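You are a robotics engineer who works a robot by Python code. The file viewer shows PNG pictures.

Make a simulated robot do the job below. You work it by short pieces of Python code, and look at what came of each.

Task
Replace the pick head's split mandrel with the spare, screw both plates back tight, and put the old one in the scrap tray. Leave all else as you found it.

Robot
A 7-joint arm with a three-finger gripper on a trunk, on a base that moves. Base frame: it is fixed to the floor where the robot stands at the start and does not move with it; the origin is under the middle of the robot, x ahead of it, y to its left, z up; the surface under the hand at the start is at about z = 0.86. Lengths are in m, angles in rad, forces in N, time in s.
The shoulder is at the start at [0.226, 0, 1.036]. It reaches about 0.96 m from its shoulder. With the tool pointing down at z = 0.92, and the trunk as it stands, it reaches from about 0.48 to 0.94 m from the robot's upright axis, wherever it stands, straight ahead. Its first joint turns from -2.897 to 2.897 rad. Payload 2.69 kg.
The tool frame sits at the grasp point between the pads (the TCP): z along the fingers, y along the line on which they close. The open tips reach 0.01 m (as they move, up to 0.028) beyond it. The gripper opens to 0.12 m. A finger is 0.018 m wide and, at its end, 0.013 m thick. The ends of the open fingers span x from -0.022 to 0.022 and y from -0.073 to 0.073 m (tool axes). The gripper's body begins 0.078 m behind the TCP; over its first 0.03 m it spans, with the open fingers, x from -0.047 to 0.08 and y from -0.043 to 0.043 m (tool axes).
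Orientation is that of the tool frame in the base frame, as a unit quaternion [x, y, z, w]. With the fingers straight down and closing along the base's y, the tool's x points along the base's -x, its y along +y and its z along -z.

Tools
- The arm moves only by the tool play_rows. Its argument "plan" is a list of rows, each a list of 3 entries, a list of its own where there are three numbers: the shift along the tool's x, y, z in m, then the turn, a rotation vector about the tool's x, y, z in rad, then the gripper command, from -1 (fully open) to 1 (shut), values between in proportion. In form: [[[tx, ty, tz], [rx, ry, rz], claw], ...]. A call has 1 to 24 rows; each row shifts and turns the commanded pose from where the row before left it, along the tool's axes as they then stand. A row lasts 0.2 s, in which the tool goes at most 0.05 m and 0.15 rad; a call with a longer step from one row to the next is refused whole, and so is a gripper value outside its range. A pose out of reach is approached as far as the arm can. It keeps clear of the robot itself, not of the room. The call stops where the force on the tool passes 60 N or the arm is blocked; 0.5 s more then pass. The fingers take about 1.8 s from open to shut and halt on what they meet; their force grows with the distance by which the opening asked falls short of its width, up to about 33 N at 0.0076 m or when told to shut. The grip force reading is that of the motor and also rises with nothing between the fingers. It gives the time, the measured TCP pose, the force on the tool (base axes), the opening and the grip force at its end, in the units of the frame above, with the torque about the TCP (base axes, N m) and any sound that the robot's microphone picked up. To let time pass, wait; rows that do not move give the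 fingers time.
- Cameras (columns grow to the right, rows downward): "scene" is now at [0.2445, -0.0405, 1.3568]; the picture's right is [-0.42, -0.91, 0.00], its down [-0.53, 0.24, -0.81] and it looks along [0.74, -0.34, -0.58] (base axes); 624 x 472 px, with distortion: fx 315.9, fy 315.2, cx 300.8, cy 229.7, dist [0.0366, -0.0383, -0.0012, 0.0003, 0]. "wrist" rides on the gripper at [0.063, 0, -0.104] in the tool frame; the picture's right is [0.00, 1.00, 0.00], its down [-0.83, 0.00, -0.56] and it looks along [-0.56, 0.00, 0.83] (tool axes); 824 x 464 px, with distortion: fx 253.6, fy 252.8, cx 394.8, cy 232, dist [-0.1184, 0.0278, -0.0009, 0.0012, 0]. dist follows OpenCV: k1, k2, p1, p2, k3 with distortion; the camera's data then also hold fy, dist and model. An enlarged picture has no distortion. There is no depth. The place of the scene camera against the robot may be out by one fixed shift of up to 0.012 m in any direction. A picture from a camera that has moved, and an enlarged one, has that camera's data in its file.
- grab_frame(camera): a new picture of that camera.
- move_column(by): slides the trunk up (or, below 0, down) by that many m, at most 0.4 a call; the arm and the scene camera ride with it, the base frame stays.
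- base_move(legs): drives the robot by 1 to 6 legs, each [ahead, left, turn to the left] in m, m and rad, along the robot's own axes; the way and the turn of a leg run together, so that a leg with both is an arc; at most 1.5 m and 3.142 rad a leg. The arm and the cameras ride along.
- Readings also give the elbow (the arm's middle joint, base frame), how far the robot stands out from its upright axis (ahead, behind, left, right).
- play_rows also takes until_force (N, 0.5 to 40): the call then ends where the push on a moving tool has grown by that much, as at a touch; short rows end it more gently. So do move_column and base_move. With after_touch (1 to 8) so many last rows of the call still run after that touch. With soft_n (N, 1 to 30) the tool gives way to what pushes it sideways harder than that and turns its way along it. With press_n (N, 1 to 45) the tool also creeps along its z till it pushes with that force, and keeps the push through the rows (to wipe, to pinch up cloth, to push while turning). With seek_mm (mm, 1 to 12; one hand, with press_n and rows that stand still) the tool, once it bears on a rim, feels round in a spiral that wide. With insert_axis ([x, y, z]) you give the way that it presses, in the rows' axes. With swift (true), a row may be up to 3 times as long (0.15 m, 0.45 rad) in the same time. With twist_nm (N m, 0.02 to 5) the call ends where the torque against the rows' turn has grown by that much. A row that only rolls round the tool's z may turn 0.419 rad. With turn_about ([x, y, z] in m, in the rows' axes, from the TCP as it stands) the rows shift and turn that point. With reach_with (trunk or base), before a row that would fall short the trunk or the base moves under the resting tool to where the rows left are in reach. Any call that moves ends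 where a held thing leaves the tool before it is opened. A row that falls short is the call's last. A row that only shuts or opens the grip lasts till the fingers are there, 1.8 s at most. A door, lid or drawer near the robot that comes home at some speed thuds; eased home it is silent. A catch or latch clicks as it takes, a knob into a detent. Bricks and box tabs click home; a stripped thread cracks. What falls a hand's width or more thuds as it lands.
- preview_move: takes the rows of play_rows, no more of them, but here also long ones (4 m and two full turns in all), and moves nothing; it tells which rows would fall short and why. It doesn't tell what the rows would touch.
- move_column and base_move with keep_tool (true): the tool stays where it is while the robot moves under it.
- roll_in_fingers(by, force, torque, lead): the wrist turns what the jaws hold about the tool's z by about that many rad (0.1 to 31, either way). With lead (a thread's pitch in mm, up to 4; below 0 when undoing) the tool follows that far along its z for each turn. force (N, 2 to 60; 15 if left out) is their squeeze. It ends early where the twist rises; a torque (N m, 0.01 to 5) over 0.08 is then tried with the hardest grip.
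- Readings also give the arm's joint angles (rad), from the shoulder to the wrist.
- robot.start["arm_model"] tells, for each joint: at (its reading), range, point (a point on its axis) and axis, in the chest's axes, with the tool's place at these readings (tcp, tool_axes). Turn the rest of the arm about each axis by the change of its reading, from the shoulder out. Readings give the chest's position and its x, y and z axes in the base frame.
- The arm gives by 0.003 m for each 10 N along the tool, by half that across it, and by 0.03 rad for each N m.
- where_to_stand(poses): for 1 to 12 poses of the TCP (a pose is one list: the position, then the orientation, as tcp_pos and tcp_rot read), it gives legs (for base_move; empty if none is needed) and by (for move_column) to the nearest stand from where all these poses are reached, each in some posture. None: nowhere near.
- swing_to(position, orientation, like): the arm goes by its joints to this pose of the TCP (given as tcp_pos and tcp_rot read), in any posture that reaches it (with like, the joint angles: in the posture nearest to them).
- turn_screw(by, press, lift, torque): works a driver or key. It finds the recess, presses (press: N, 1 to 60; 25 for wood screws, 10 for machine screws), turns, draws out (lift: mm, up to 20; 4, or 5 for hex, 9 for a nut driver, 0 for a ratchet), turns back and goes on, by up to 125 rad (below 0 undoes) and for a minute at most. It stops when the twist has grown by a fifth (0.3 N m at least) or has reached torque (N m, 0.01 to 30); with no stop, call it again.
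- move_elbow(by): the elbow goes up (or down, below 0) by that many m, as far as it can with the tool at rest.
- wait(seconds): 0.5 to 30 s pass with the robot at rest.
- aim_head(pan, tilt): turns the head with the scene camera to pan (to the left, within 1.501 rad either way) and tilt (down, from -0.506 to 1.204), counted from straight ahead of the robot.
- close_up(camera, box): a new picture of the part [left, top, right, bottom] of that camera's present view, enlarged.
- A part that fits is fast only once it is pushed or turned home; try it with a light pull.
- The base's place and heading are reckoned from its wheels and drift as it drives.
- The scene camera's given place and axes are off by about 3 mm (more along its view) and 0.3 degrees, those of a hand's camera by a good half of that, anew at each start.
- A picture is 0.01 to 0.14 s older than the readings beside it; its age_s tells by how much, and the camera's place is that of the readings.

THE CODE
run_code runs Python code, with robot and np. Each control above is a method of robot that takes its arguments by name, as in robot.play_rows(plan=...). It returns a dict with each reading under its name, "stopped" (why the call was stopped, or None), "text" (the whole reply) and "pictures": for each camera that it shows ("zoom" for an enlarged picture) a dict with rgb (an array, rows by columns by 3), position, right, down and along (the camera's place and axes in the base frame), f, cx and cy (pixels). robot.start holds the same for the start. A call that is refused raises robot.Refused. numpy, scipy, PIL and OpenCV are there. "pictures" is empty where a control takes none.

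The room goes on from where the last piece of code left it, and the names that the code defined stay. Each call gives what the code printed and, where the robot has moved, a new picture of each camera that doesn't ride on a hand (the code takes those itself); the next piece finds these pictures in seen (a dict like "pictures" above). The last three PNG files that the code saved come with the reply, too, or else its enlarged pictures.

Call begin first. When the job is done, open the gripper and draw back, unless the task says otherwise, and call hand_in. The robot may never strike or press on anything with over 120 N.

Request:
begin()

```text
The code runs in /workdir/runs/start0.
time_s: 0.0
tcp_pos: [0.7041, 0.2804, 1.0007]
tcp_rot: [-0.001, 1.0, 0.001, 0.0]
contact_force: [0.2, 0.0, 0.1]
wrist_torque: [-0.02, 0.0, 0.05]
width: 0.1198
finger_force: 0.1
joint angles: [0.195, 1.765, -1.267, 1.431, -1.412, 1.894, -1.85]
elbow: [0.5772, -0.0356, 1.1166]
trunk travel left (down, up): [-0.613, 0.0]
robot x, y, heading: [-0.0027, 0.0007, 0.002]
stands out: [0.751, 0.306, 0.363, 0.306]
chest position: [0.1266, -0.0005, 1.036]
chest axes: [[1.0, 0.0, 0.0], [0.0, 1.0, 0.0], [0.0, 0.0, 1.0]]
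head pan, tilt: [-0.429, 0.625]
at 0 s; pictures: scene
```

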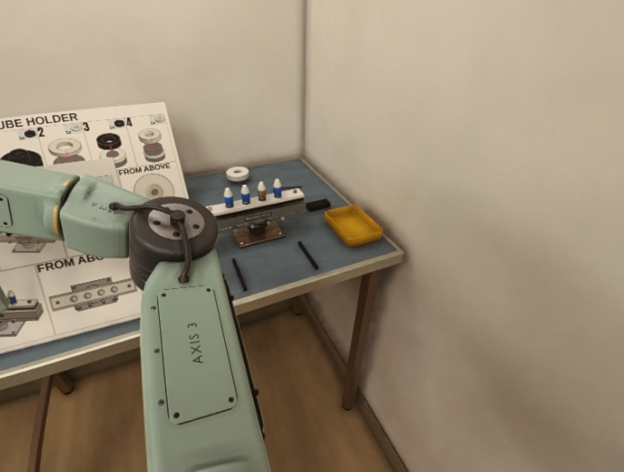

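```python
import cv2, json
from PIL import Image
print({k:(v if k not in('pictures',) else None) for k,v in robot.start.items() if k!='text'})
def save(p,name):
    Image.fromarray(np.asarray(p['rgb']).astype(np.uint8)).save(name)
r=robot.close_up(camera='scene',box=[180,150,400,310]); save(r['pictures']['zoom'],'a.png')
print(r['text'])
r=robot.grab_frame(camera='wrist'); save(r['pictures']['wrist'],'b.png')
print({k:v for k,v in r['pictures']['wrist'].items() if k!='rgb'})
r=robot.close_up(camera='scene',box=[0,90,220,360]); save(r['pictures']['zoom'],'c.png')
```

```text
{'stopped': None, 'time_s': 0.0, 'tcp_pos': [0.7041, 0.2804, 1.0007], 'tcp_rot': [-0.001, 1.0, 0.001, 0.0], 'contact_force': [0.2, 0.0, 0.1], 'wrist_torque': [-0.02, 0.0, 0.05], 'width': 0.1198, 'finger_force': 0.1, 'joint angles': [0.195, 1.765, -1.267, 1.431, -1.412, 1.894, -1.85], 'elbow': [0.5772, -0.0356, 1.1166], 'trunk travel left (down, up)': [-0.613, 0.0], 'robot x, y, heading': [-0.0027, 0.0007, 0.002], 'stands out': [0.751, 0.306, 0.363, 0.306], 'chest position': [0.1266, -0.0005, 1.036], 'chest axes': [[1.0, 0.0, 0.0], [0.0, 1.0, 0.0], [0.0, 0.0, 1.0]], 'head pan, tilt': [-0.429, 0.625], 'pictures': None, 'arm_model': {'at': [0.196, 1.76453, -1.26641, 1.43082, -1.41232, 1.89438, -1.85057], 'range': [[-2.86234, 2.86234], [-1.15192, 2.16421], [-2.56563, 2.56563], [0.03491, 2.56563], [-2.86234, 2.86234], [-2.00713, 2.00713], [-3.00197, 3.00197]], 'point': [[0.1, 0.0, 0.1], [0.1, 0.0, 0.0], [0.204, -0.0206, 0.0208], [0.4511, -0.0354, 0.0797], [0.5143, 0.0582, 0.1216], [0.5785, 0.2812, 0.1995], [0.5785, 0.2813, 0.1295]], 'axis': [[0.0, 0.0, -1.0], [-0.1948, -0.9809, 0.0], [0.9625, -0.1911, 0.1926], [-0.2386, -0.2582, 0.9362], [0.2622, 0.911, 0.3182], [-0.961, 0.2766, -0.0001], [0.0001, 0.0001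, -1.0]], 'slides': [False, False, False, False, False, False, False], 'tcp': [0.5785, 0.2813, -0.0359], 'tool_axes': [[-1.0, 0.0005, -0.0001], [0.0005, 1.0, 0.0001], [0.0001, 0.0001, -1.0]]}}
2.85 times; it has an f, cx and cy of its own
{'position': array([0.6407, 0.2799, 1.1055]), 'right': array([-0.005,  1.   , -0.001]), 'down': array([0.8306, 0.0047, 0.5569]), 'along': array([ 0.5569,  0.002 , -0.8306]), 'f': 253.6, 'cx': 394.8, 'cy': 232.0, 'fy': 252.8, 'dist': array([-0.1184,  0.0278, -0.0009,  0.0012,  0.    ]), 'model': 'radial', 'age_s': 0.045}
at 0 s; pictures: a.png, b.png, c.png
```

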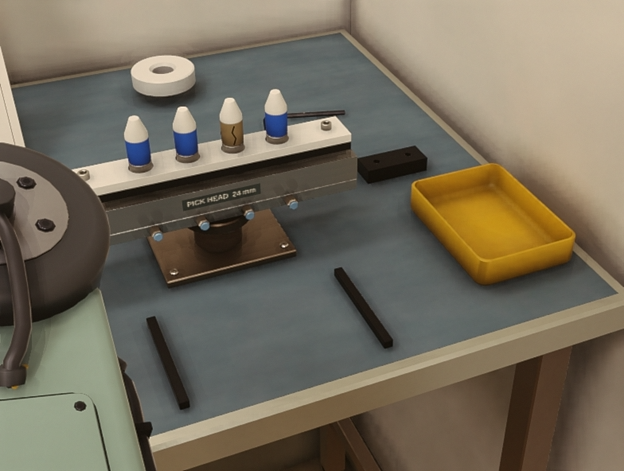

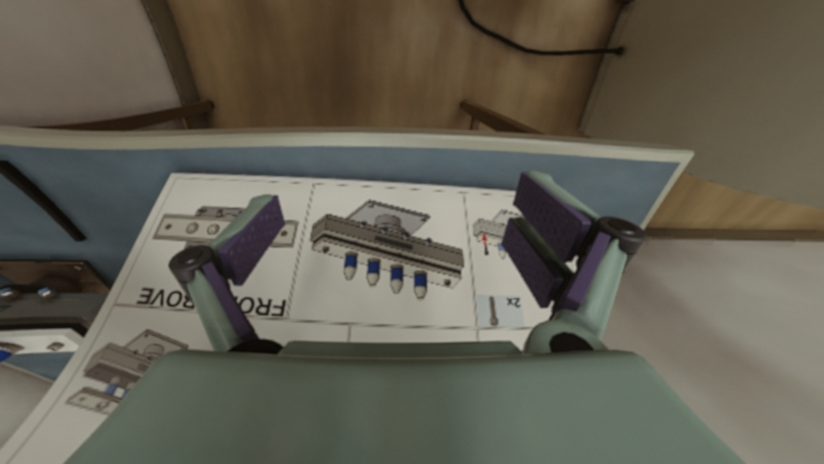

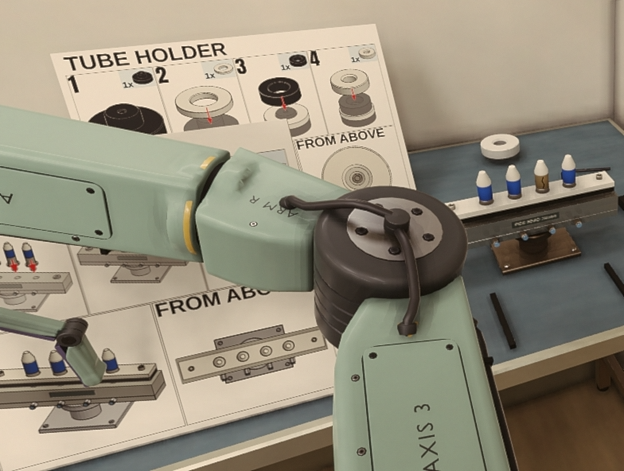

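```python
r=robot.aim_head(pan=0.3,tilt=0.6); print(r['text'])
r=robot.grab_frame(camera='scene'); save(r['pictures']['scene'],'a.png')
r=robot.aim_head(pan=0.9,tilt=0.6)
r=robot.grab_frame(camera='scene'); save(r['pictures']['scene'],'b.png')
r=robot.aim_head(pan=0.0,tilt=0.6)
```

```text
time_s: 1.5
tcp_pos: [0.7041, 0.2804, 1.0007]
tcp_rot: [-0.001, 1.0, 0.001, 0.0]
contact_force: [0.6, 0.0, 0.1]
wrist_torque: [-0.03, -0.01, -0.02]
width: 0.1198
finger_force: 0.1
joint angles: [0.195, 1.765, -1.267, 1.431, -1.412, 1.894, -1.85]
elbow: [0.5772, -0.0356, 1.1166]
trunk travel left (down, up): [-0.613, 0.0]
robot x, y, heading: [-0.0027, 0.0007, 0.002]
stands out: [0.751, 0.306, 0.363, 0.306]
chest position: [0.1266, -0.0005, 1.036]
chest axes: [[1.0, 0.0, 0.0], [0.0, 1.0, 0.0], [0.0, 0.0, 1.0]]
head pan, tilt: [0.298, 0.599]
at 4 s; pictures: scene, a.png, b.png
```

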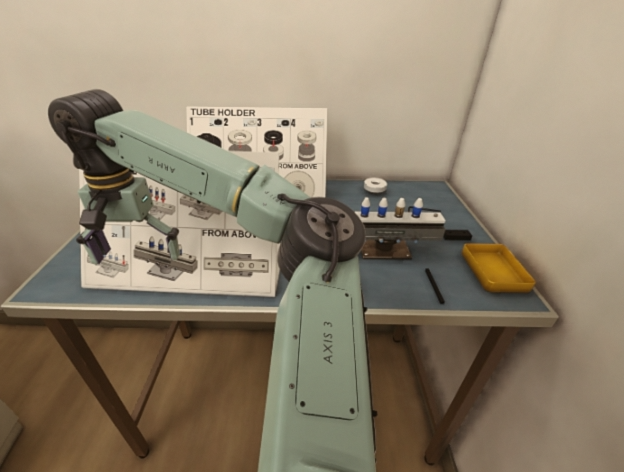

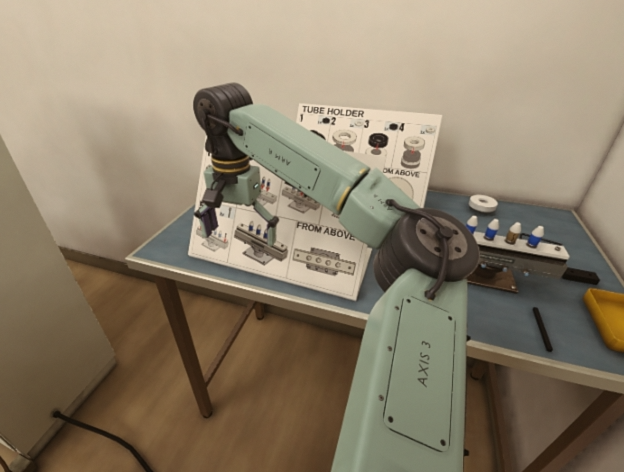

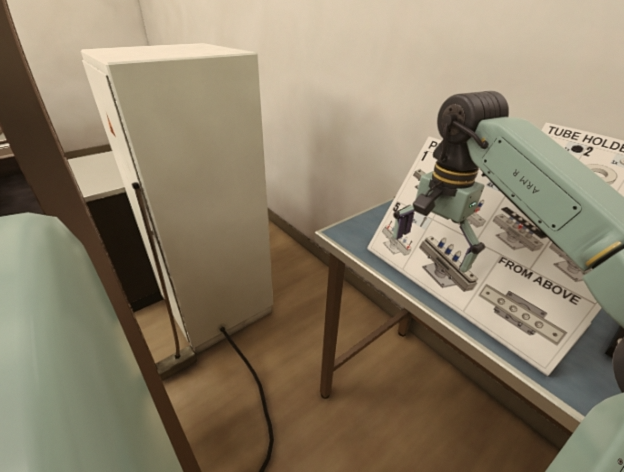

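```python
from scipy.spatial.transform import Rotation as Rot
import time
S={}
def upd(r):
    if 'tcp_pos' in r:
        S['p']=np.array(r['tcp_pos'],float); S['R']=Rot.from_quat(r['tcp_rot']); S['r']=r
    return r
def brief(r):
    print('t',r.get('time_s'),'p',r.get('tcp_pos'),'q',r.get('tcp_rot'),'F',r.get('contact_force'),'T',r.get('wrist_torque'),'w',r.get('width'),'ff',r.get('finger_force'),'stop',r.get('stopped'))
def rd():
    return upd(robot.wait(seconds=0.5))
S['g']=-1.0
def rows_to(p,R,g=None,step=0.04,astep=0.12,p0=None,R0=None,n=None):
    p0=S['p'] if p0 is None else p0; R0=S['R'] if R0 is None else R0
    g=S['g'] if g is None else g
    p=np.array(p,float)
    rv=(R0.inv()*R).as_rotvec()
    if n is None: n=max(1,int(np.ceil(max(np.linalg.norm(p-p0)/step,np.linalg.norm(rv)/astep))))
    rows=[];Rc=R0
    for i in range(n):
        d=Rc.inv().apply((p-p0)/n)
        rows.append([[float(x) for x in d],[float(x) for x in rv/n],float(g)])
        Rc=Rc*Rot.from_rotvec(rv/n)
    return rows
def go(p,R=None,g=None,step=0.04,astep=0.12,quiet=False,**kw):
    R=S['R'] if R is None else R
    if g is not None: S['g']=g
    rows=rows_to(p,R,None,step,astep)
    for i in range(0,len(rows),24):
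        r=upd(robot.play_rows(plan=rows[i:i+24],**kw))
        if r.get('stopped'): break
    if not quiet: brief(r)
    return r
def Rdown(yaw=0.0):
    return Rot.from_euler('z',yaw)*Rot.from_quat([0,1,0,0])
def ray(pic,u,v):
    fx=pic['f']; fy=pic.get('fy',fx)
    if 'dist' in pic and pic['dist'] is not None:
        K=np.array([[fx,0,pic['cx']],[0,fy,pic['cy']],[0,0,1.]])
        x,y=cv2.undistortPointsIter(np.array([[[u,v]]],float),K,np.array(pic['dist'],float),None,None,(3,100,1e-9))[0,0]
    else:
        x=(u-pic['cx'])/fx; y=(v-pic['cy'])/fy
    d=np.array(pic['along'])+x*np.array(pic['right'])+y*np.array(pic['down'])
    return np.array(pic['position'],float),d/np.linalg.norm(d)
def onz(pic,u,v,z):
    o,d=ray(pic,u,v); return o+d*(z-o[2])/d[2]
def tri(obs):
    A=np.zeros((3,3));b=np.zeros(3);rs=[]
    for pic,u,v in obs:
        o,d=ray(pic,u,v);M=np.eye(3)-np.outer(d,d);A+=M;b+=M@o;rs.append((o,M))
    x=np.linalg.solve(A,b)
    return x,[float(np.linalg.norm(M@(x-o))) for o,M in rs]
def proj(pic,P):
    d=np.array(P,float)-pic['position']
    x=d@pic['right']/(d@pic['along']);y=d@pic['down']/(d@pic['along'])
    if 'dist' in pic and pic['dist'] is not None:
        k1,k2,p1,p2,k3=pic['dist'];r2=x*x+y*y;k=1+k1*r2+k2*r2*r2+k3*r2**3
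        x,y=x*k+2*p1*x*y+p2*(r2+2*x*x),y*k+p1*(r2+2*y*y)+2*p2*x*y
    return np.array([pic['cx']+pic['f']*x,pic['cy']+pic.get('fy',pic['f'])*y])
P={}
def shot(cam,name,box=None,fn=None):
    if box is None: p=robot.grab_frame(camera=cam)['pictures'][cam]
    else: p=robot.close_up(camera=cam,box=[int(b) for b in box])['pictures']['zoom']
    P[name]=p; save(p,(fn or name)+'.png'); return p
np.set_printoptions(precision=4,suppress=True)
rd()
print(robot.preview_move(plan=rows_to([0.62,0.28,1.2],Rdown(0)))['text'])
go([0.62,0.28,1.2],Rdown(0))
print(S['r']['text'])
```

```text
would fall short: row 6 (row 6: joint 2, 6 at its end (1 is at the shoulder); short by 0.019 m and 0.0 rad; no clear posture reaches the last pose from here; it does with the base 0.141 m ahead and 0.141 to the left; it does with the tool turned by [0.192, 0.192, 0.0] rad about the base axes; with reach_with the robot looks for a place from which the rows are in reach)
t 6.7 p [0.6297, 0.2818, 1.1805] q [-0.001, 1.0, 0.001, 0.0] F [0.5, 0.2, -0.1] T [-0.07, 0.04, 0.01] w 0.1198 ff 0.0 stop None
time_s: 6.7
tcp_pos: [0.6297, 0.2818, 1.1805]
tcp_rot: [-0.001, 1.0, 0.001, 0.0]
contact_force: [0.5, 0.2, -0.1]
wrist_torque: [-0.07, 0.04, 0.01]
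width: 0.1198
finger_force: 0.0
joint angles: [0.175, 2.157, -1.227, 1.272, -1.054, 2.016, -1.819]
elbow: [0.5193, -0.0207, 1.2455]
out of reach, approached as far as the arm can: row 6 (row 6: joint 2, 6 at its end (1 is at the shoulder); short by 0.019 m and 0.0 rad)
joints allow a turn about the tool's z of: [4.712, -1.047]
trunk travel left (down, up): [-0.613, 0.0]
robot x, y, heading: [-0.0026, 0.0007, 0.002]
stands out: [0.676, 0.306, 0.363, 0.306]
chest position: [0.127, -0.0005, 1.0365]
chest axes: [[1.0, 0.0, -0.0005], [0.0, 1.0, 0.0], [0.0005, 0.0, 1.0]]
head pan, tilt: [-0.002, 0.599]
at 7 s; pictures: scene
```

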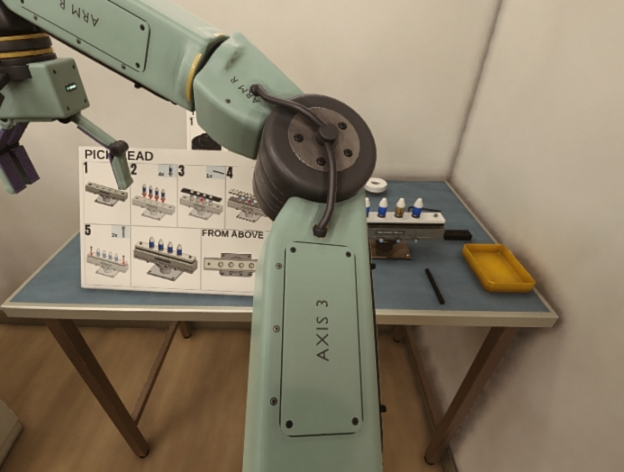

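```python
shot('scene','a',[78,155,180,230]);shot('scene','b',[165,155,267,230]);shot('scene','c',[78,215,200,300])
```

```text
at 7 s; pictures: a.png, b.png, c.png
```

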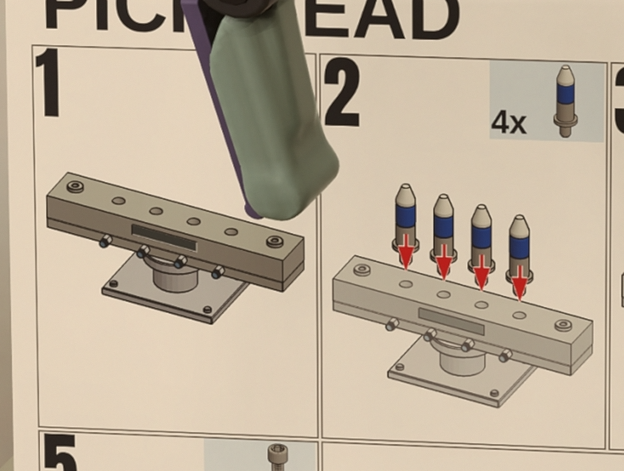

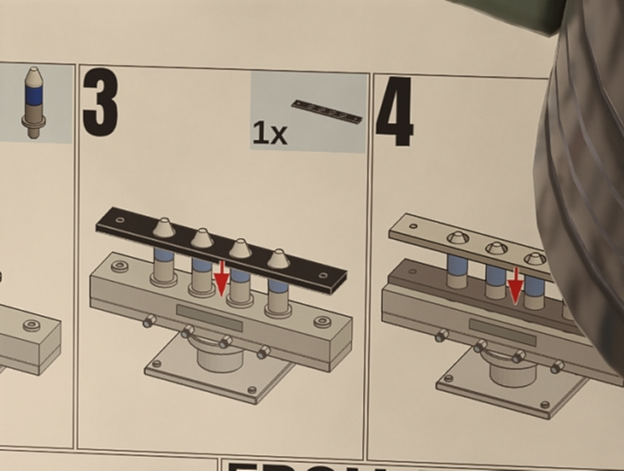

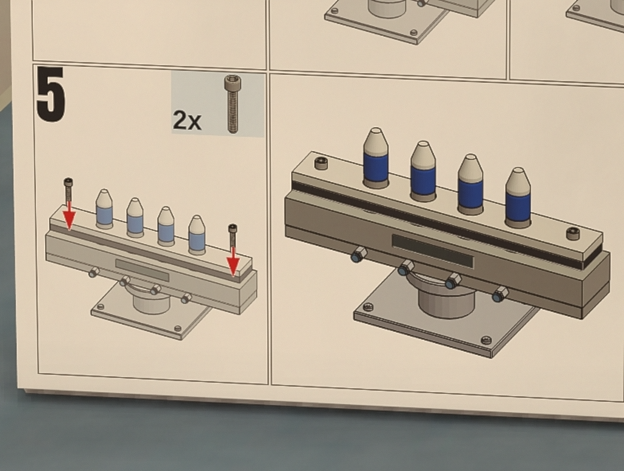

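```python
robot.aim_head(pan=-0.4,tilt=0.65)
p=shot('scene','s0'); print({k:v for k,v in p.items() if k!='rgb'})
shot('scene','a',[215,145,335,235]);shot('scene','b',[270,150,420,290])
```

```text
{'position': array([ 0.2448, -0.0374,  1.355 ]), 'right': array([-0.3873, -0.9219,  0.    ]), 'down': array([-0.5576,  0.2343, -0.7963]), 'along': array([ 0.7342, -0.3085, -0.6049]), 'f': 315.9, 'cx': 300.8, 'cy': 229.7, 'fy': 315.2, 'dist': array([ 0.0366, -0.0383, -0.0012,  0.0003,  0.    ]), 'model': 'radial', 'age_s': 0.041}
at 8 s; pictures: scene, s0.png, a.png, b.png
```

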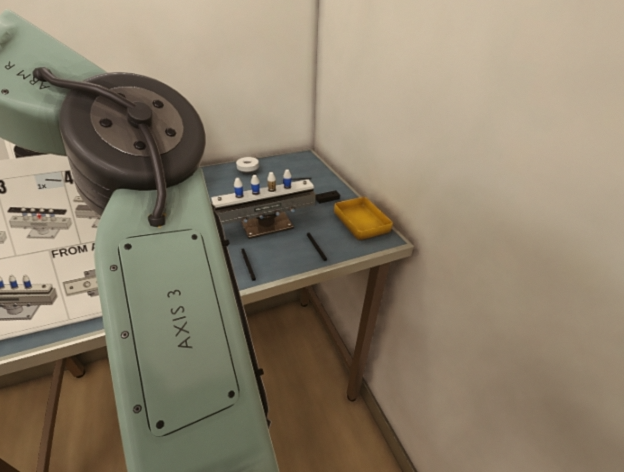

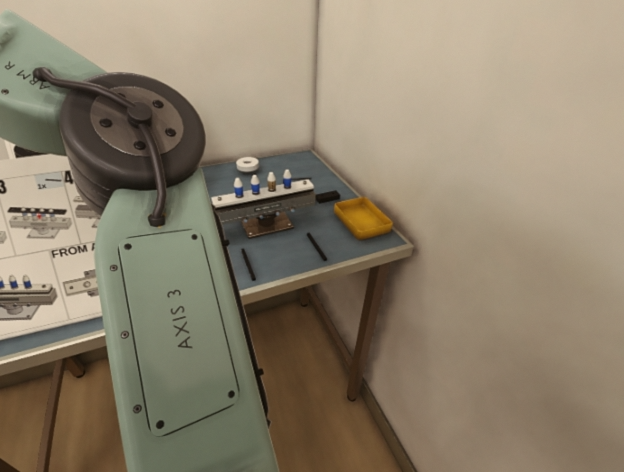

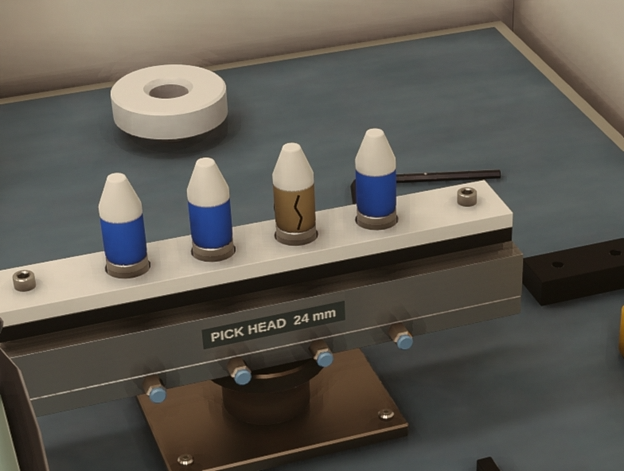

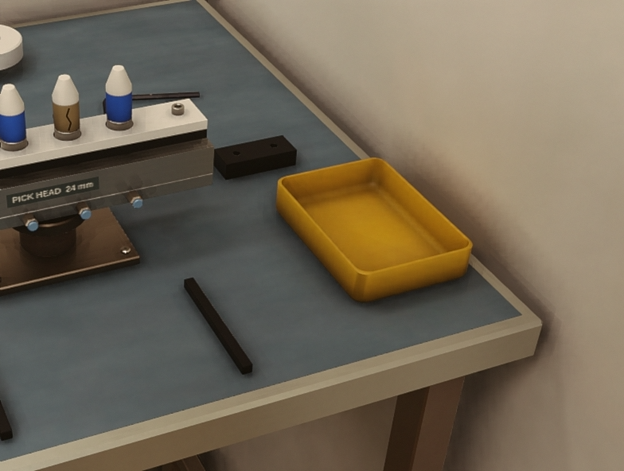

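```python
p=P['s0']
for z in (0.72,0.76,0.8,0.86):
    print(z,'corner',onz(p,412,246,z),'far corner',onz(p,313,150,z),'base',onz(p,268,228,z),'tray',onz(p,365,222,z),'floor leg',onz(p,354,400,0))
for tgt,yaw in (([0.65,-0.2,1.1],0),([0.7,-0.1,1.1],0),([0.7,-0.25,1.1],0)):
    print(robot.preview_move(plan=rows_to(tgt,Rdown(yaw)))['text'])
```

```text
0.72 corner [ 0.8047 -0.6464  0.72  ] far corner [ 1.5957 -0.6706  0.72  ] base [ 1.0667 -0.2637  0.72  ] tray [ 0.9705 -0.581   0.72  ] floor leg [ 0.7302 -0.4793  0.    ]
0.76 corner [ 0.7694 -0.608   0.76  ] far corner [ 1.5106 -0.6307  0.76  ] base [ 1.0149 -0.2495  0.76  ] tray [ 0.9248 -0.5468  0.76  ] floor leg [ 0.7302 -0.4793  0.    ]
0.8 corner [ 0.7342 -0.5697  0.8   ] far corner [ 1.4255 -0.5908  0.8   ] base [ 0.9632 -0.2352  0.8   ] tray [ 0.8791 -0.5125  0.8   ] floor leg [ 0.7302 -0.4793  0.    ]
0.86 corner [ 0.6813 -0.5121  0.86  ] far corner [ 1.2978 -0.531   0.86  ] base [ 0.8855 -0.2138  0.86  ] tray [ 0.8105 -0.4612  0.86  ] floor leg [ 0.7302 -0.4793  0.    ]
every row is in reach
every row is in reach
every row is in reach
at 8 s; pictures: scene
```

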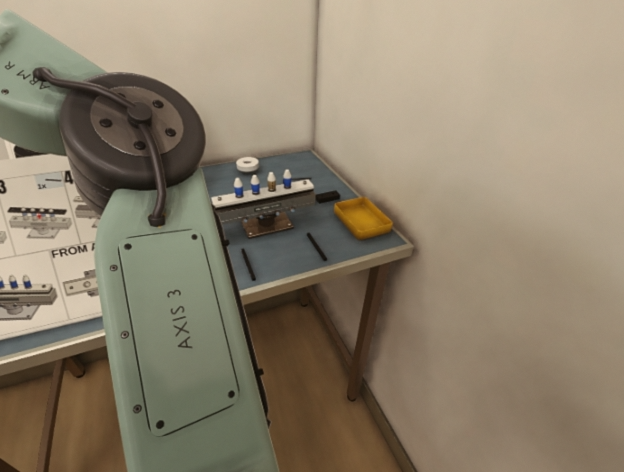

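```python
go([0.68,0.1,1.17],Rdown(0)); print(S['r']['elbow'],S['r']['joint angles'])
go([0.72,-0.15,1.13],Rdown(0)); print(S['r']['elbow'],S['r']['joint angles'])
shot('wrist','w0')
```

```text
t 9.4 p [0.6746, 0.1006, 1.1699] q [-0.001, 1.0, 0.001, 0.0] F [-0.9, 0.3, 0.1] T [0.0, -0.02, 0.0] w 0.1198 ff 0.0 stop None
[0.4858, -0.1588, 1.2353] [0.653, 2.112, -1.134, 1.433, -1.033, 2.011, -2.115]
t 11.3 p [0.721, -0.1529, 1.1317] q [0.0, 1.0, 0.001, -0.001] F [0.1, 0.3, 0.2] T [-0.03, -0.04, 0.02] w 0.1198 ff 0.0 stop None
[0.4172, -0.2575, 1.2014] [1.038, 2.009, -1.199, 1.307, -1.199, 2.012, -2.704]
at 11 s; pictures: scene, w0.png
```

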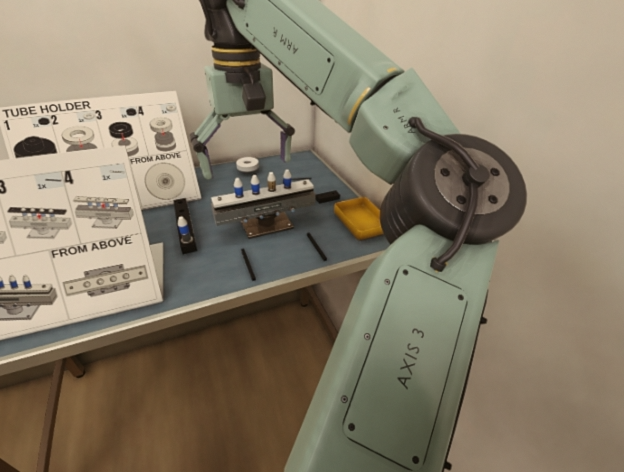

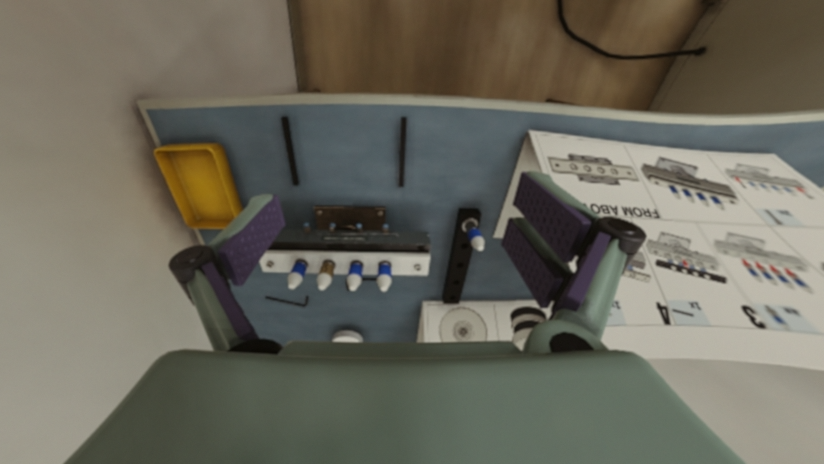

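```python
shot('wrist','w0z',[240,190,500,350],'a');shot('scene','s1z',[150,150,350,300],'b');shot('scene','c',[0,160,170,310])
```

```text
at 11 s; pictures: a.png, b.png, c.png
```

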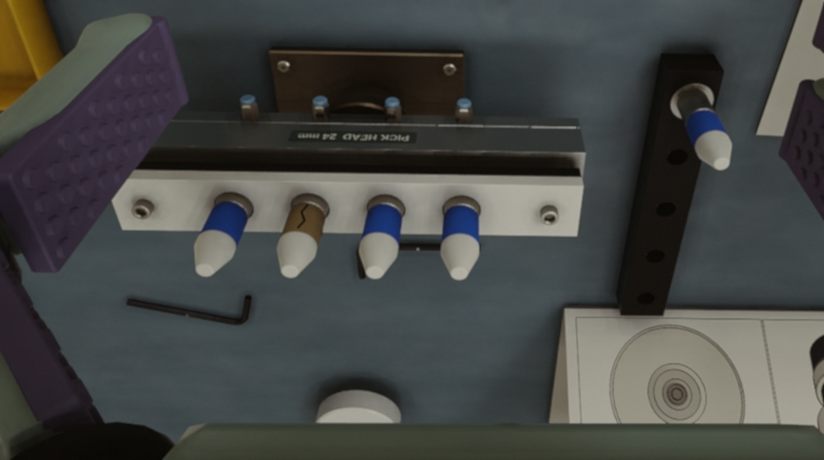

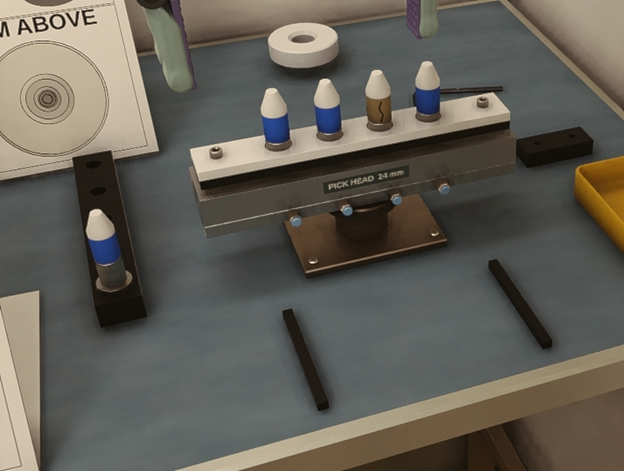

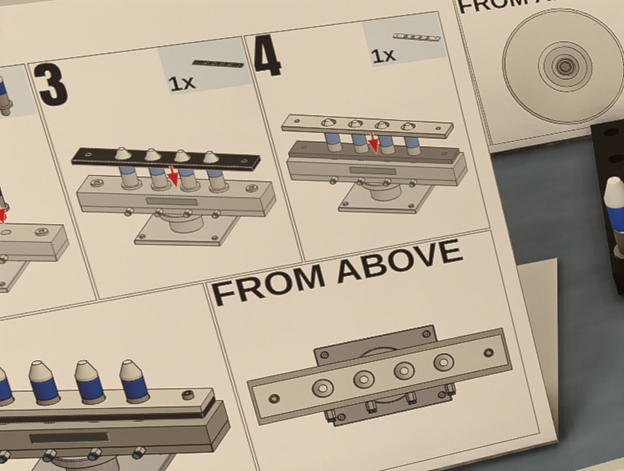

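```python
w=P['w0z'];s=P['s1z']
pairs={'screwL':((550,216),(215,150)),'screwR':((141,210),(482,99)),'m1':((458,274),(273,90)),'m2':((375,273),(327,81)),'m3':((290,272),(376,72)),'m4':((205,271),(427,63)),'spare':((721,164),(97,212)),
'baseL':((449,69),(313,261)),'baseR':((284,66),(434,234)),'keyend':((128,301),(502,89)),'rackhole':((678,157),(103,219)),'rackhole5':((646,298),(93,164))}
for k,(a,b) in pairs.items(): print(k,*tri([(w,*a),(s,*b)]))
print(robot.where_to_stand(poses=[[0.75,-0.2,0.9,0,1,0,0],[1.1,-0.3,0.87,0,1,0,0],[0.9,-0.2,1.12,0,1,0,0]])['text'])
```

```text
screwL [ 0.9113 -0.1135  0.9588] [0.00577927147605802, 0.005779271476058167]
screwR [ 0.8857 -0.3217  0.977 ] [0.005162084666748064, 0.0051620846667483535]
m1 [ 0.9113 -0.1629  1.0005] [0.005143822039173475, 0.005143822039173666]
m2 [ 0.9055 -0.2031  1.004 ] [0.004785104301927866, 0.004785104301927909]
m3 [ 0.8974 -0.2405  1.0096] [0.005811103468814979, 0.00581110346881511]
m4 [ 0.8908 -0.2783  1.0138] [0.005117918029365187, 0.00511791802936512]
spare [ 0.8894 -0.0196  0.9404] [0.00481468732475306, 0.004814687324753078]
baseL [ 0.8699 -0.1706  0.867 ] [0.006549804044200067, 0.006549804044200079]
baseR [ 0.8638 -0.2716  0.8715] [0.006103374531886159, 0.006103374531886185]
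keyend [ 1.0632 -0.4215  0.8792] [0.005723503390867162, 0.005723503390867093]
rackhole [ 0.9074 -0.0281  0.9167] [0.012470436068385889, 0.01247043606838593]
rackhole5 [ 1.0791 -0.0214  0.8697] [0.005551554676671304, 0.005551554676671387]
legs: [[0.45, 0.075, 0.0]]
by: 0.0
at 11 s; pictures: scene
```

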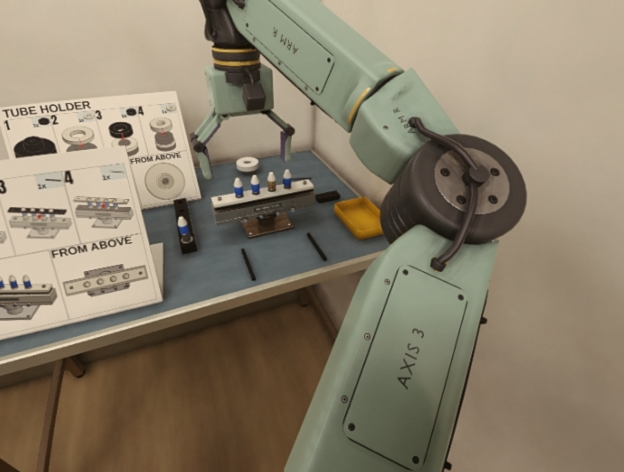

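```python
AM=robot.start['arm_model']
from scipy.optimize import least_squares
q_at=np.array(AM['at']);rng=np.array(AM['range']);pts=np.array(AM['point']);axs=np.array(AM['axis']);axs/=np.linalg.norm(axs,axis=1)[:,None]
U,_,Vt=np.linalg.svd(np.array(AM['tool_axes']).T);R_at=U@Vt
def fk(q,all=False):
    R=np.eye(3);t=np.zeros(3);js=[]
    for i in range(7):
        js.append(R@pts[i]+t)
        Ri=Rot.from_rotvec(axs[i]*(q[i]-q_at[i])).as_matrix()
        ti=pts[i]-Ri@pts[i]
        t=R@ti+t;R=R@Ri
    if all: return R@np.array(AM['tcp'])+t,R@R_at,js
    return R@np.array(AM['tcp'])+t,R@R_at
r=S['r'];print(fk(r['joint angles'])[0]+r['chest position'],r['tcp_pos'])
def ik(p,R,chest,q0,heading=0):
    H=Rot.from_euler('z',-heading)
    pl=H.apply(np.array(p)-chest);Rl=(H*R).as_matrix()
    def f(q):
        a,b=fk(q);return np.r_[(a-pl)*10,Rot.from_matrix(b.T@Rl).as_rotvec(),0.003*(q-q0)]
    s=least_squares(f,np.clip(q0,rng[:,0]+1e-3,rng[:,1]-1e-3),bounds=(rng[:,0],rng[:,1]),max_nfev=40)
    return s.x,np.linalg.norm(s.fun[:6])
q0=np.array(r['joint angles'])
T={'sL':[0.91,-0.11,1.03],'sR':[0.89,-0.32,1.03],'hi':[0.9,-0.22,1.1],'key':[1.06,-0.39,0.87],'bar':[0.75,-0.21,0.87],'spare':[0.88,-0.02,0.93],'tray':[0.81,-0.46,0.92]}
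for bx,by in ((0.2,0),(0.25,0),(0.3,0),(0.25,-0.1)):
    print(bx,by)
    for k,p in T.items():
        q,e=ik(p,Rdown(0),np.array([0.127+bx,by,1.036]),q0); el=fk(q,True)[2][3]+[0.127+bx,by,1.036]
        print('  ',k,np.round(q,2),round(e,3),el)
```

```text
[ 0.7216 -0.1523  1.1315] [0.721, -0.1529, 1.1317]
0.2 0
   sL [ 1.09  1.88 -1.26  1.63 -1.23  1.85 -2.51] 0.0 [ 0.6138 -0.286   1.1551]
   sR [ 1.27  1.74 -1.16  1.35 -1.49  2.01 -3.  ] 0.01 [ 0.5627 -0.3271  1.1098]
   hi [ 1.18  1.94 -1.2   1.37 -1.25  1.99 -2.81] 0.0 [ 0.5822 -0.2938  1.1791]
   key [ 0.96  1.72 -1.67  0.88 -1.57  1.41 -3.  ] 0.344 [ 0.6603 -0.2722  1.0845]
   bar [ 1.67  1.61 -1.39  2.19 -1.43  1.7  -2.61] 0.0 [ 0.4252 -0.3612  1.0557]
   spare [ 1.03  1.77 -1.37  1.92 -1.31  1.68 -2.22] 0.0 [ 0.6372 -0.2835  1.1156]
   tray [ 1.6   1.71 -1.42  1.49 -1.57  1.68 -3.  ] 0.287 [ 0.4516 -0.3566  1.092 ]
0.25 0
   sL [ 1.21  1.87 -1.2   1.8  -1.18  1.85 -2.44] 0.0 [ 0.6273 -0.3068  1.1549]
   sR [ 1.44  1.81 -1.22  1.52 -1.33  1.92 -2.98] 0.0 [ 0.5539 -0.3399  1.1331]
   hi [ 1.32  1.92 -1.12  1.55 -1.2   2.   -2.74] 0.0 [ 0.5912 -0.3149  1.1726]
   key [ 1.09  1.71 -1.61  1.04 -1.57  1.5  -3.  ] 0.263 [ 0.6748 -0.2992  1.083 ]
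   bar [ 1.81  1.58 -1.36  2.32 -1.42  1.72 -2.62] 0.0 [ 0.4251 -0.3579  1.047 ]
   spare [ 1.13  1.78 -1.33  2.09 -1.27  1.67 -2.14] 0.0 [ 0.6577 -0.3018  1.1206]
   tray [ 1.72  1.69 -1.39  1.61 -1.57  1.73 -3.  ] 0.286 [ 0.4585 -0.3581  1.0842]
0.3 0
   sL [ 1.33  1.87 -1.13  1.96 -1.12  1.84 -2.38] 0.0 [ 0.6391 -0.3227  1.155 ]
   sR [ 1.57  1.77 -1.15  1.67 -1.31  1.96 -2.95] 0.0 [ 0.5592 -0.3499  1.122 ]
   hi [ 1.45  1.9  -1.05  1.71 -1.13  2.01 -2.7 ] 0.0 [ 0.5974 -0.3287  1.1696]
   key [ 1.21  1.69 -1.55  1.2  -1.57  1.57 -3.  ] 0.2 [ 0.685  -0.3227  1.0783]
   bar [ 1.96  1.54 -1.32  2.44 -1.4   1.75 -2.65] 0.0 [ 0.4225 -0.3464  1.0344]
   spare [ 1.23  1.79 -1.29  2.24 -1.22  1.65 -2.08] 0.0 [ 0.6771 -0.3168  1.1254]
   tray [ 1.84  1.66 -1.35  1.72 -1.57  1.76 -3.  ] 0.3 [ 0.4661 -0.3543  1.0768]
0.25 -0.1
   sL [ 1.04  1.94 -1.23  1.85 -1.11  1.78 -2.22] 0.0 [ 0.6738 -0.3691  1.1764]
   sR [ 1.39  1.81 -1.18  1.73 -1.25  1.91 -2.7 ] 0.0 [ 0.5722 -0.4344  1.136 ]
   hi [ 1.22  1.96 -1.11  1.68 -1.1   1.95 -2.49] 0.0 [ 0.6203 -0.3955  1.1876]
   key [ 1.02  1.64 -1.48  1.12 -1.57  1.67 -3.  ] 0.047 [ 0.6956 -0.3869  1.064 ]
   bar [ 1.62  1.62 -1.34  2.47 -1.36  1.67 -2.27] 0.0 [ 0.4924 -0.4604  1.0633]
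   spare [ 0.88  1.84 -1.37  2.06 -1.24  1.61 -1.93] 0.0 [ 0.7228 -0.3447  1.1389]
   tray [ 1.67  1.49 -1.2   1.8  -1.57  1.95 -3.  ] 0.028 [ 0.4744 -0.4615  1.0212]
at 11 s; pictures: none, as the robot has not moved
```

```python
r=upd(robot.base_move(legs=[[0.27,0,0]])); print(r['text'])
robot.aim_head(pan=-0.45,tilt=0.85)
shot('wrist','w1')
```

```text
time_s: 13.4
tcp_pos: [0.9901, -0.1492, 1.1313]
tcp_rot: [0.001, 1.0, 0.001, 0.0]
contact_force: [0.6, -1.2, -0.3]
wrist_torque: [0.03, -0.02, -0.01]
width: 0.1198
finger_force: 0.0
joint angles: [1.037, 2.011, -1.201, 1.309, -1.199, 2.011, -2.693]
elbow: [0.6855, -0.2554, 1.2]
trunk travel left (down, up): [-0.614, -0.001]
robot x, y, heading: [0.2698, -0.0008, 0.011]
stands out: [0.771, 0.306, 0.306, 0.328]
chest position: [0.3945, 0.0006, 1.0366]
chest axes: [[1.0, 0.005, -0.0004], [-0.005, 1.0, 0.0], [0.0004, 0.0, 1.0]]
head pan, tilt: [-0.398, 0.649]
at 15 s; pictures: scene, w1.png
```

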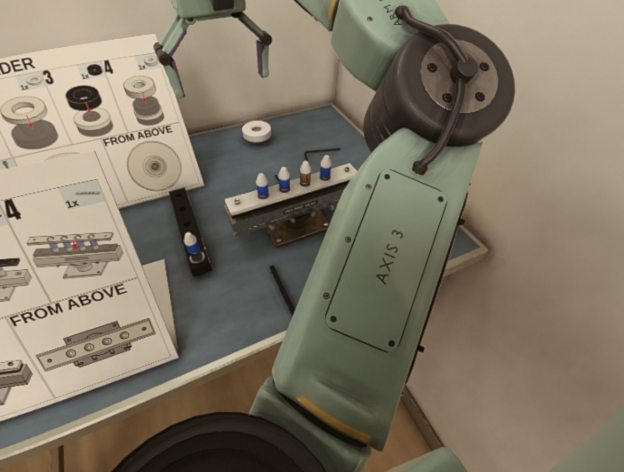

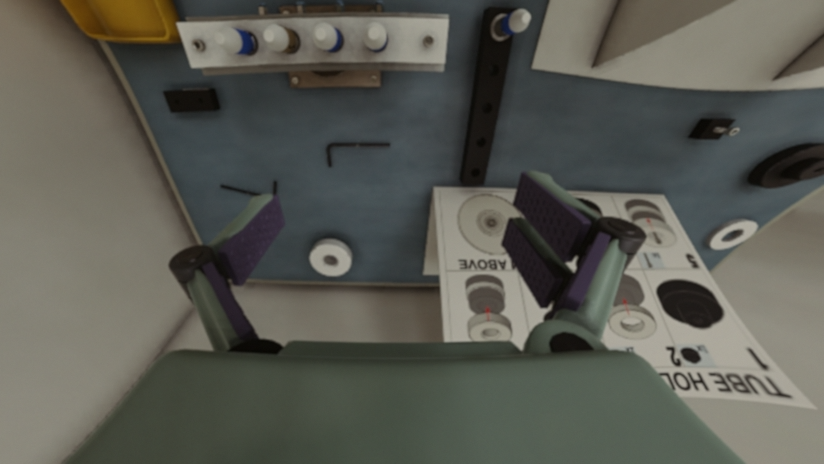

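```python
def zoomat(Pt,name,fn=None,w=138,cam='wrist',full=None):
    if full is None: full=robot.grab_frame(camera=cam)['pictures'][cam]
    H,W=full['rgb'].shape[:2]
    u,v=proj(full,Pt);h=int(round(w*H/W))
    l=int(np.clip(round(u-w/2),0,W-w));t=int(np.clip(round(v-h/2),0,H-h))
    return shot(cam,name,[l,t,l+w,t+h],fn)
shot('wrist','k1a',[310,120,410,180],'a');shot('wrist','k2a',[200,160,300,220],'b')
go([0.9,-0.2,1.07],Rdown(0)); print(S['r']['elbow'],S['r']['joint angles'])
shot('wrist','w2')
print({k:v for k,v in P['k1a'].items() if k!='rgb'},P['k1a']['rgb'].shape)
```

```text
t 15.8 p [0.8988, -0.1982, 1.0698] q [0.001, 1.0, 0.0, 0.002] F [0.0, 0.1, 1.0] T [0.02, 0.0, -0.01] w 0.1198 ff 0.0 stop None
[0.5875, -0.3214, 1.1742] [1.398, 1.92, -1.152, 1.716, -1.143, 1.902, -2.669]
{'position': array([ 0.9274, -0.1495,  1.2346]), 'right': array([0.0007, 1.    , 0.0018]), 'down': array([ 0.8319, -0.0016,  0.5549]), 'along': array([ 0.5549,  0.0011, -0.8319]), 'f': 1819.9, 'cx': 672.5, 'cy': 835.9, 'age_s': 0.033} (460, 824, 3)
at 16 s; pictures: scene, a.png, b.png, w2.png
```

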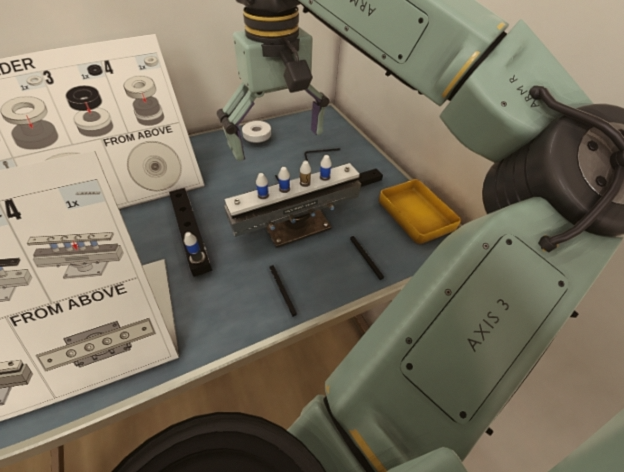

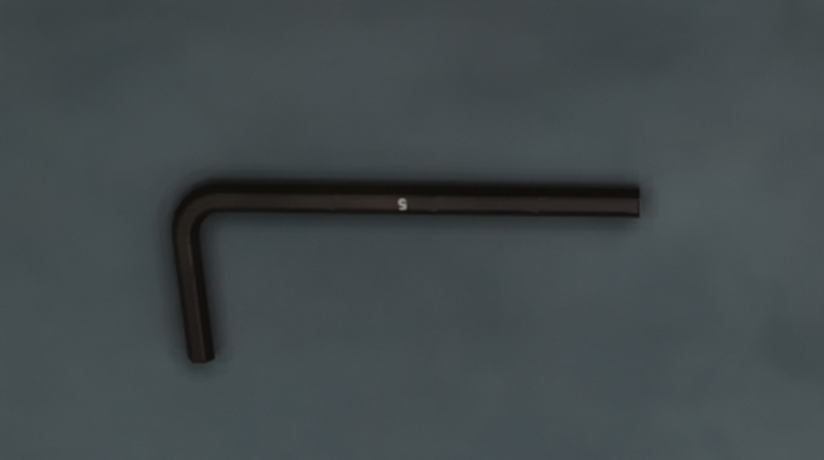

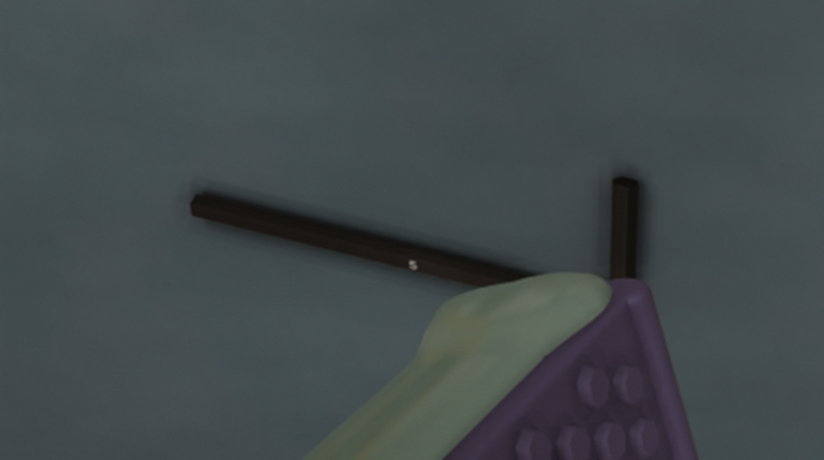

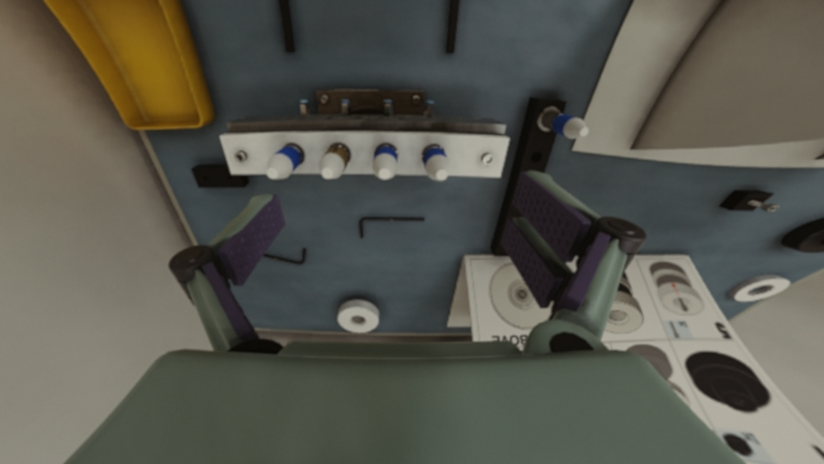

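```python
shot('wrist','v1L',[410,115,548,193],'a');shot('wrist','v1R',[205,115,343,193],'b');shot('wrist','v1S',[490,85,628,163],'c')
```

```text
at 16 s; pictures: a.png, b.png, c.png
```

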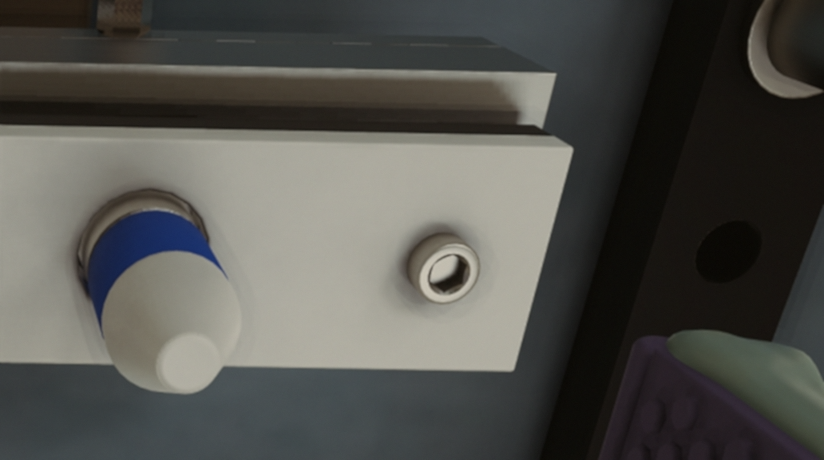

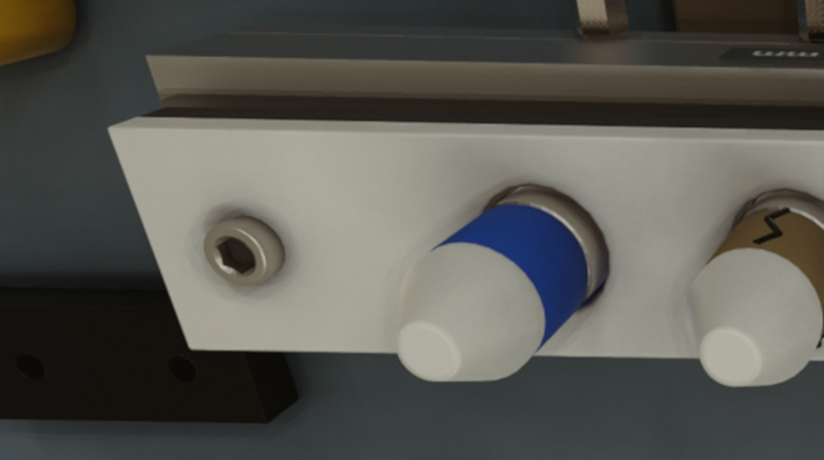

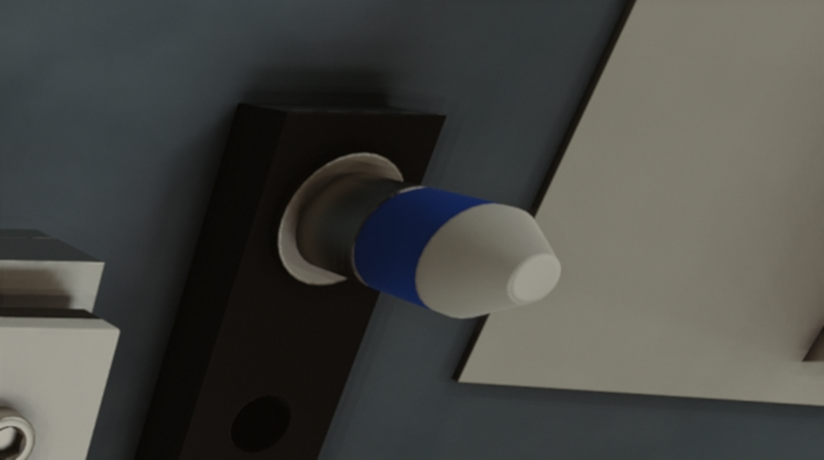

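```python
go([0.9,-0.17,1.07],Rdown(-np.pi/2)); print(S['r']['elbow'],S['r']['joint angles'])
f=shot('wrist','w3')
zoomat([0.9,-0.135,0.975],'v2L','a',full=f);zoomat([0.895,-0.30,0.975],'v2R','b',full=f)
```

```text
t 19.1 p [0.9019, -0.1706, 1.0716] q [0.707, 0.707, 0.001, -0.001] F [-0.1, 0.6, 1.6] T [0.01, 0.01, 0.01] w 0.1198 ff 0.1 stop None
[0.5874, -0.3159, 1.1923] [1.389, 1.981, -1.189, 1.745, -1.08, 1.84, -1.061]
at 19 s; pictures: scene, w3.png, a.png, b.png
```

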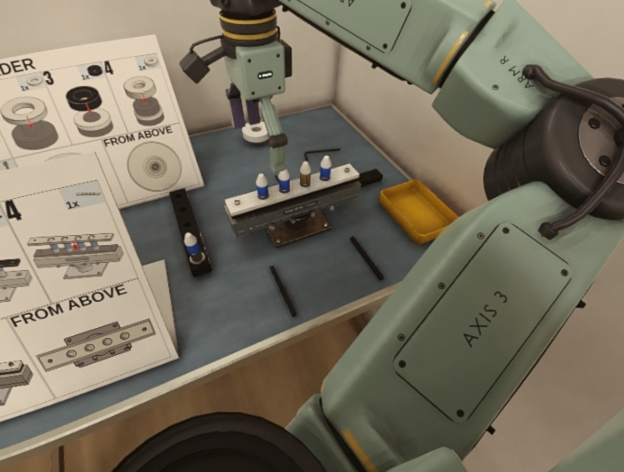

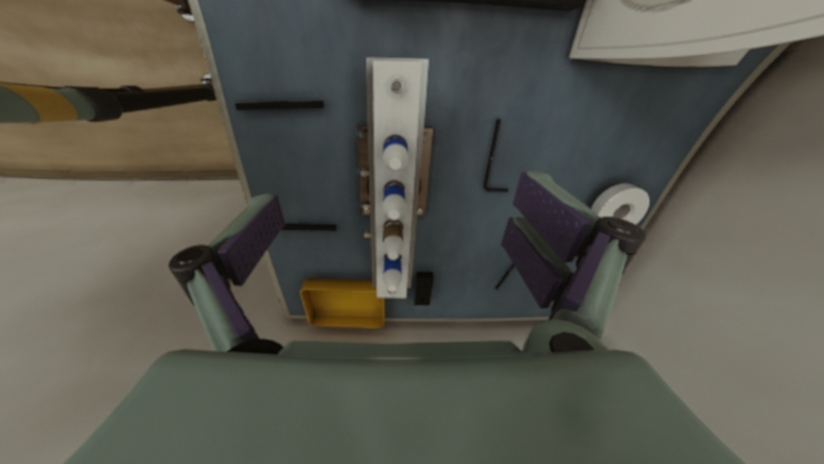

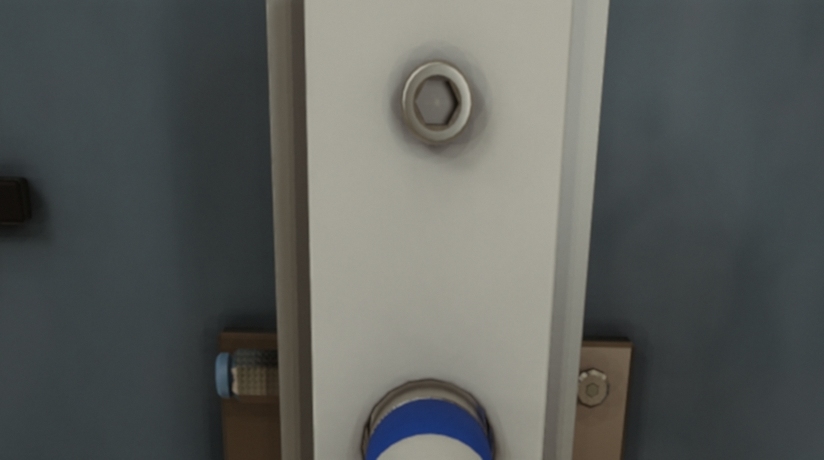

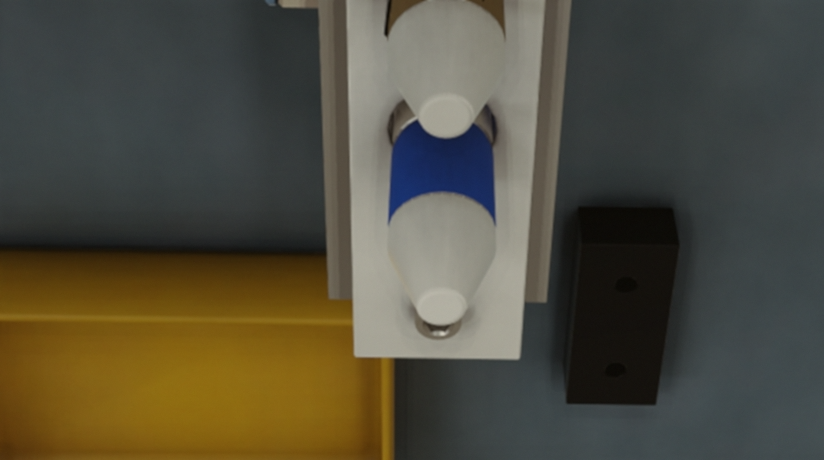

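```python
shot('wrist','v2M',[325,135,463,213],'a')
shot('wrist','v2E',[325,45,463,123],'b')
go([0.9,-0.21,1.07],Rdown(-np.pi+0.01)); print(S['r']['elbow'],S['r']['joint angles'])
f=shot('wrist','w4')
```

```text
t 22.4 p [0.8984, -0.2114, 1.0704] q [1.0, 0.006, -0.002, -0.001] F [-0.9, -0.4, 1.0] T [0.01, 0.04, 0.0] w 0.1198 ff 0.0 stop None
[0.5763, -0.3177, 1.1934] [1.435, 1.981, -1.211, 1.691, -1.1, 1.852, 0.391]
at 22 s; pictures: scene, a.png, b.png, w4.png
```

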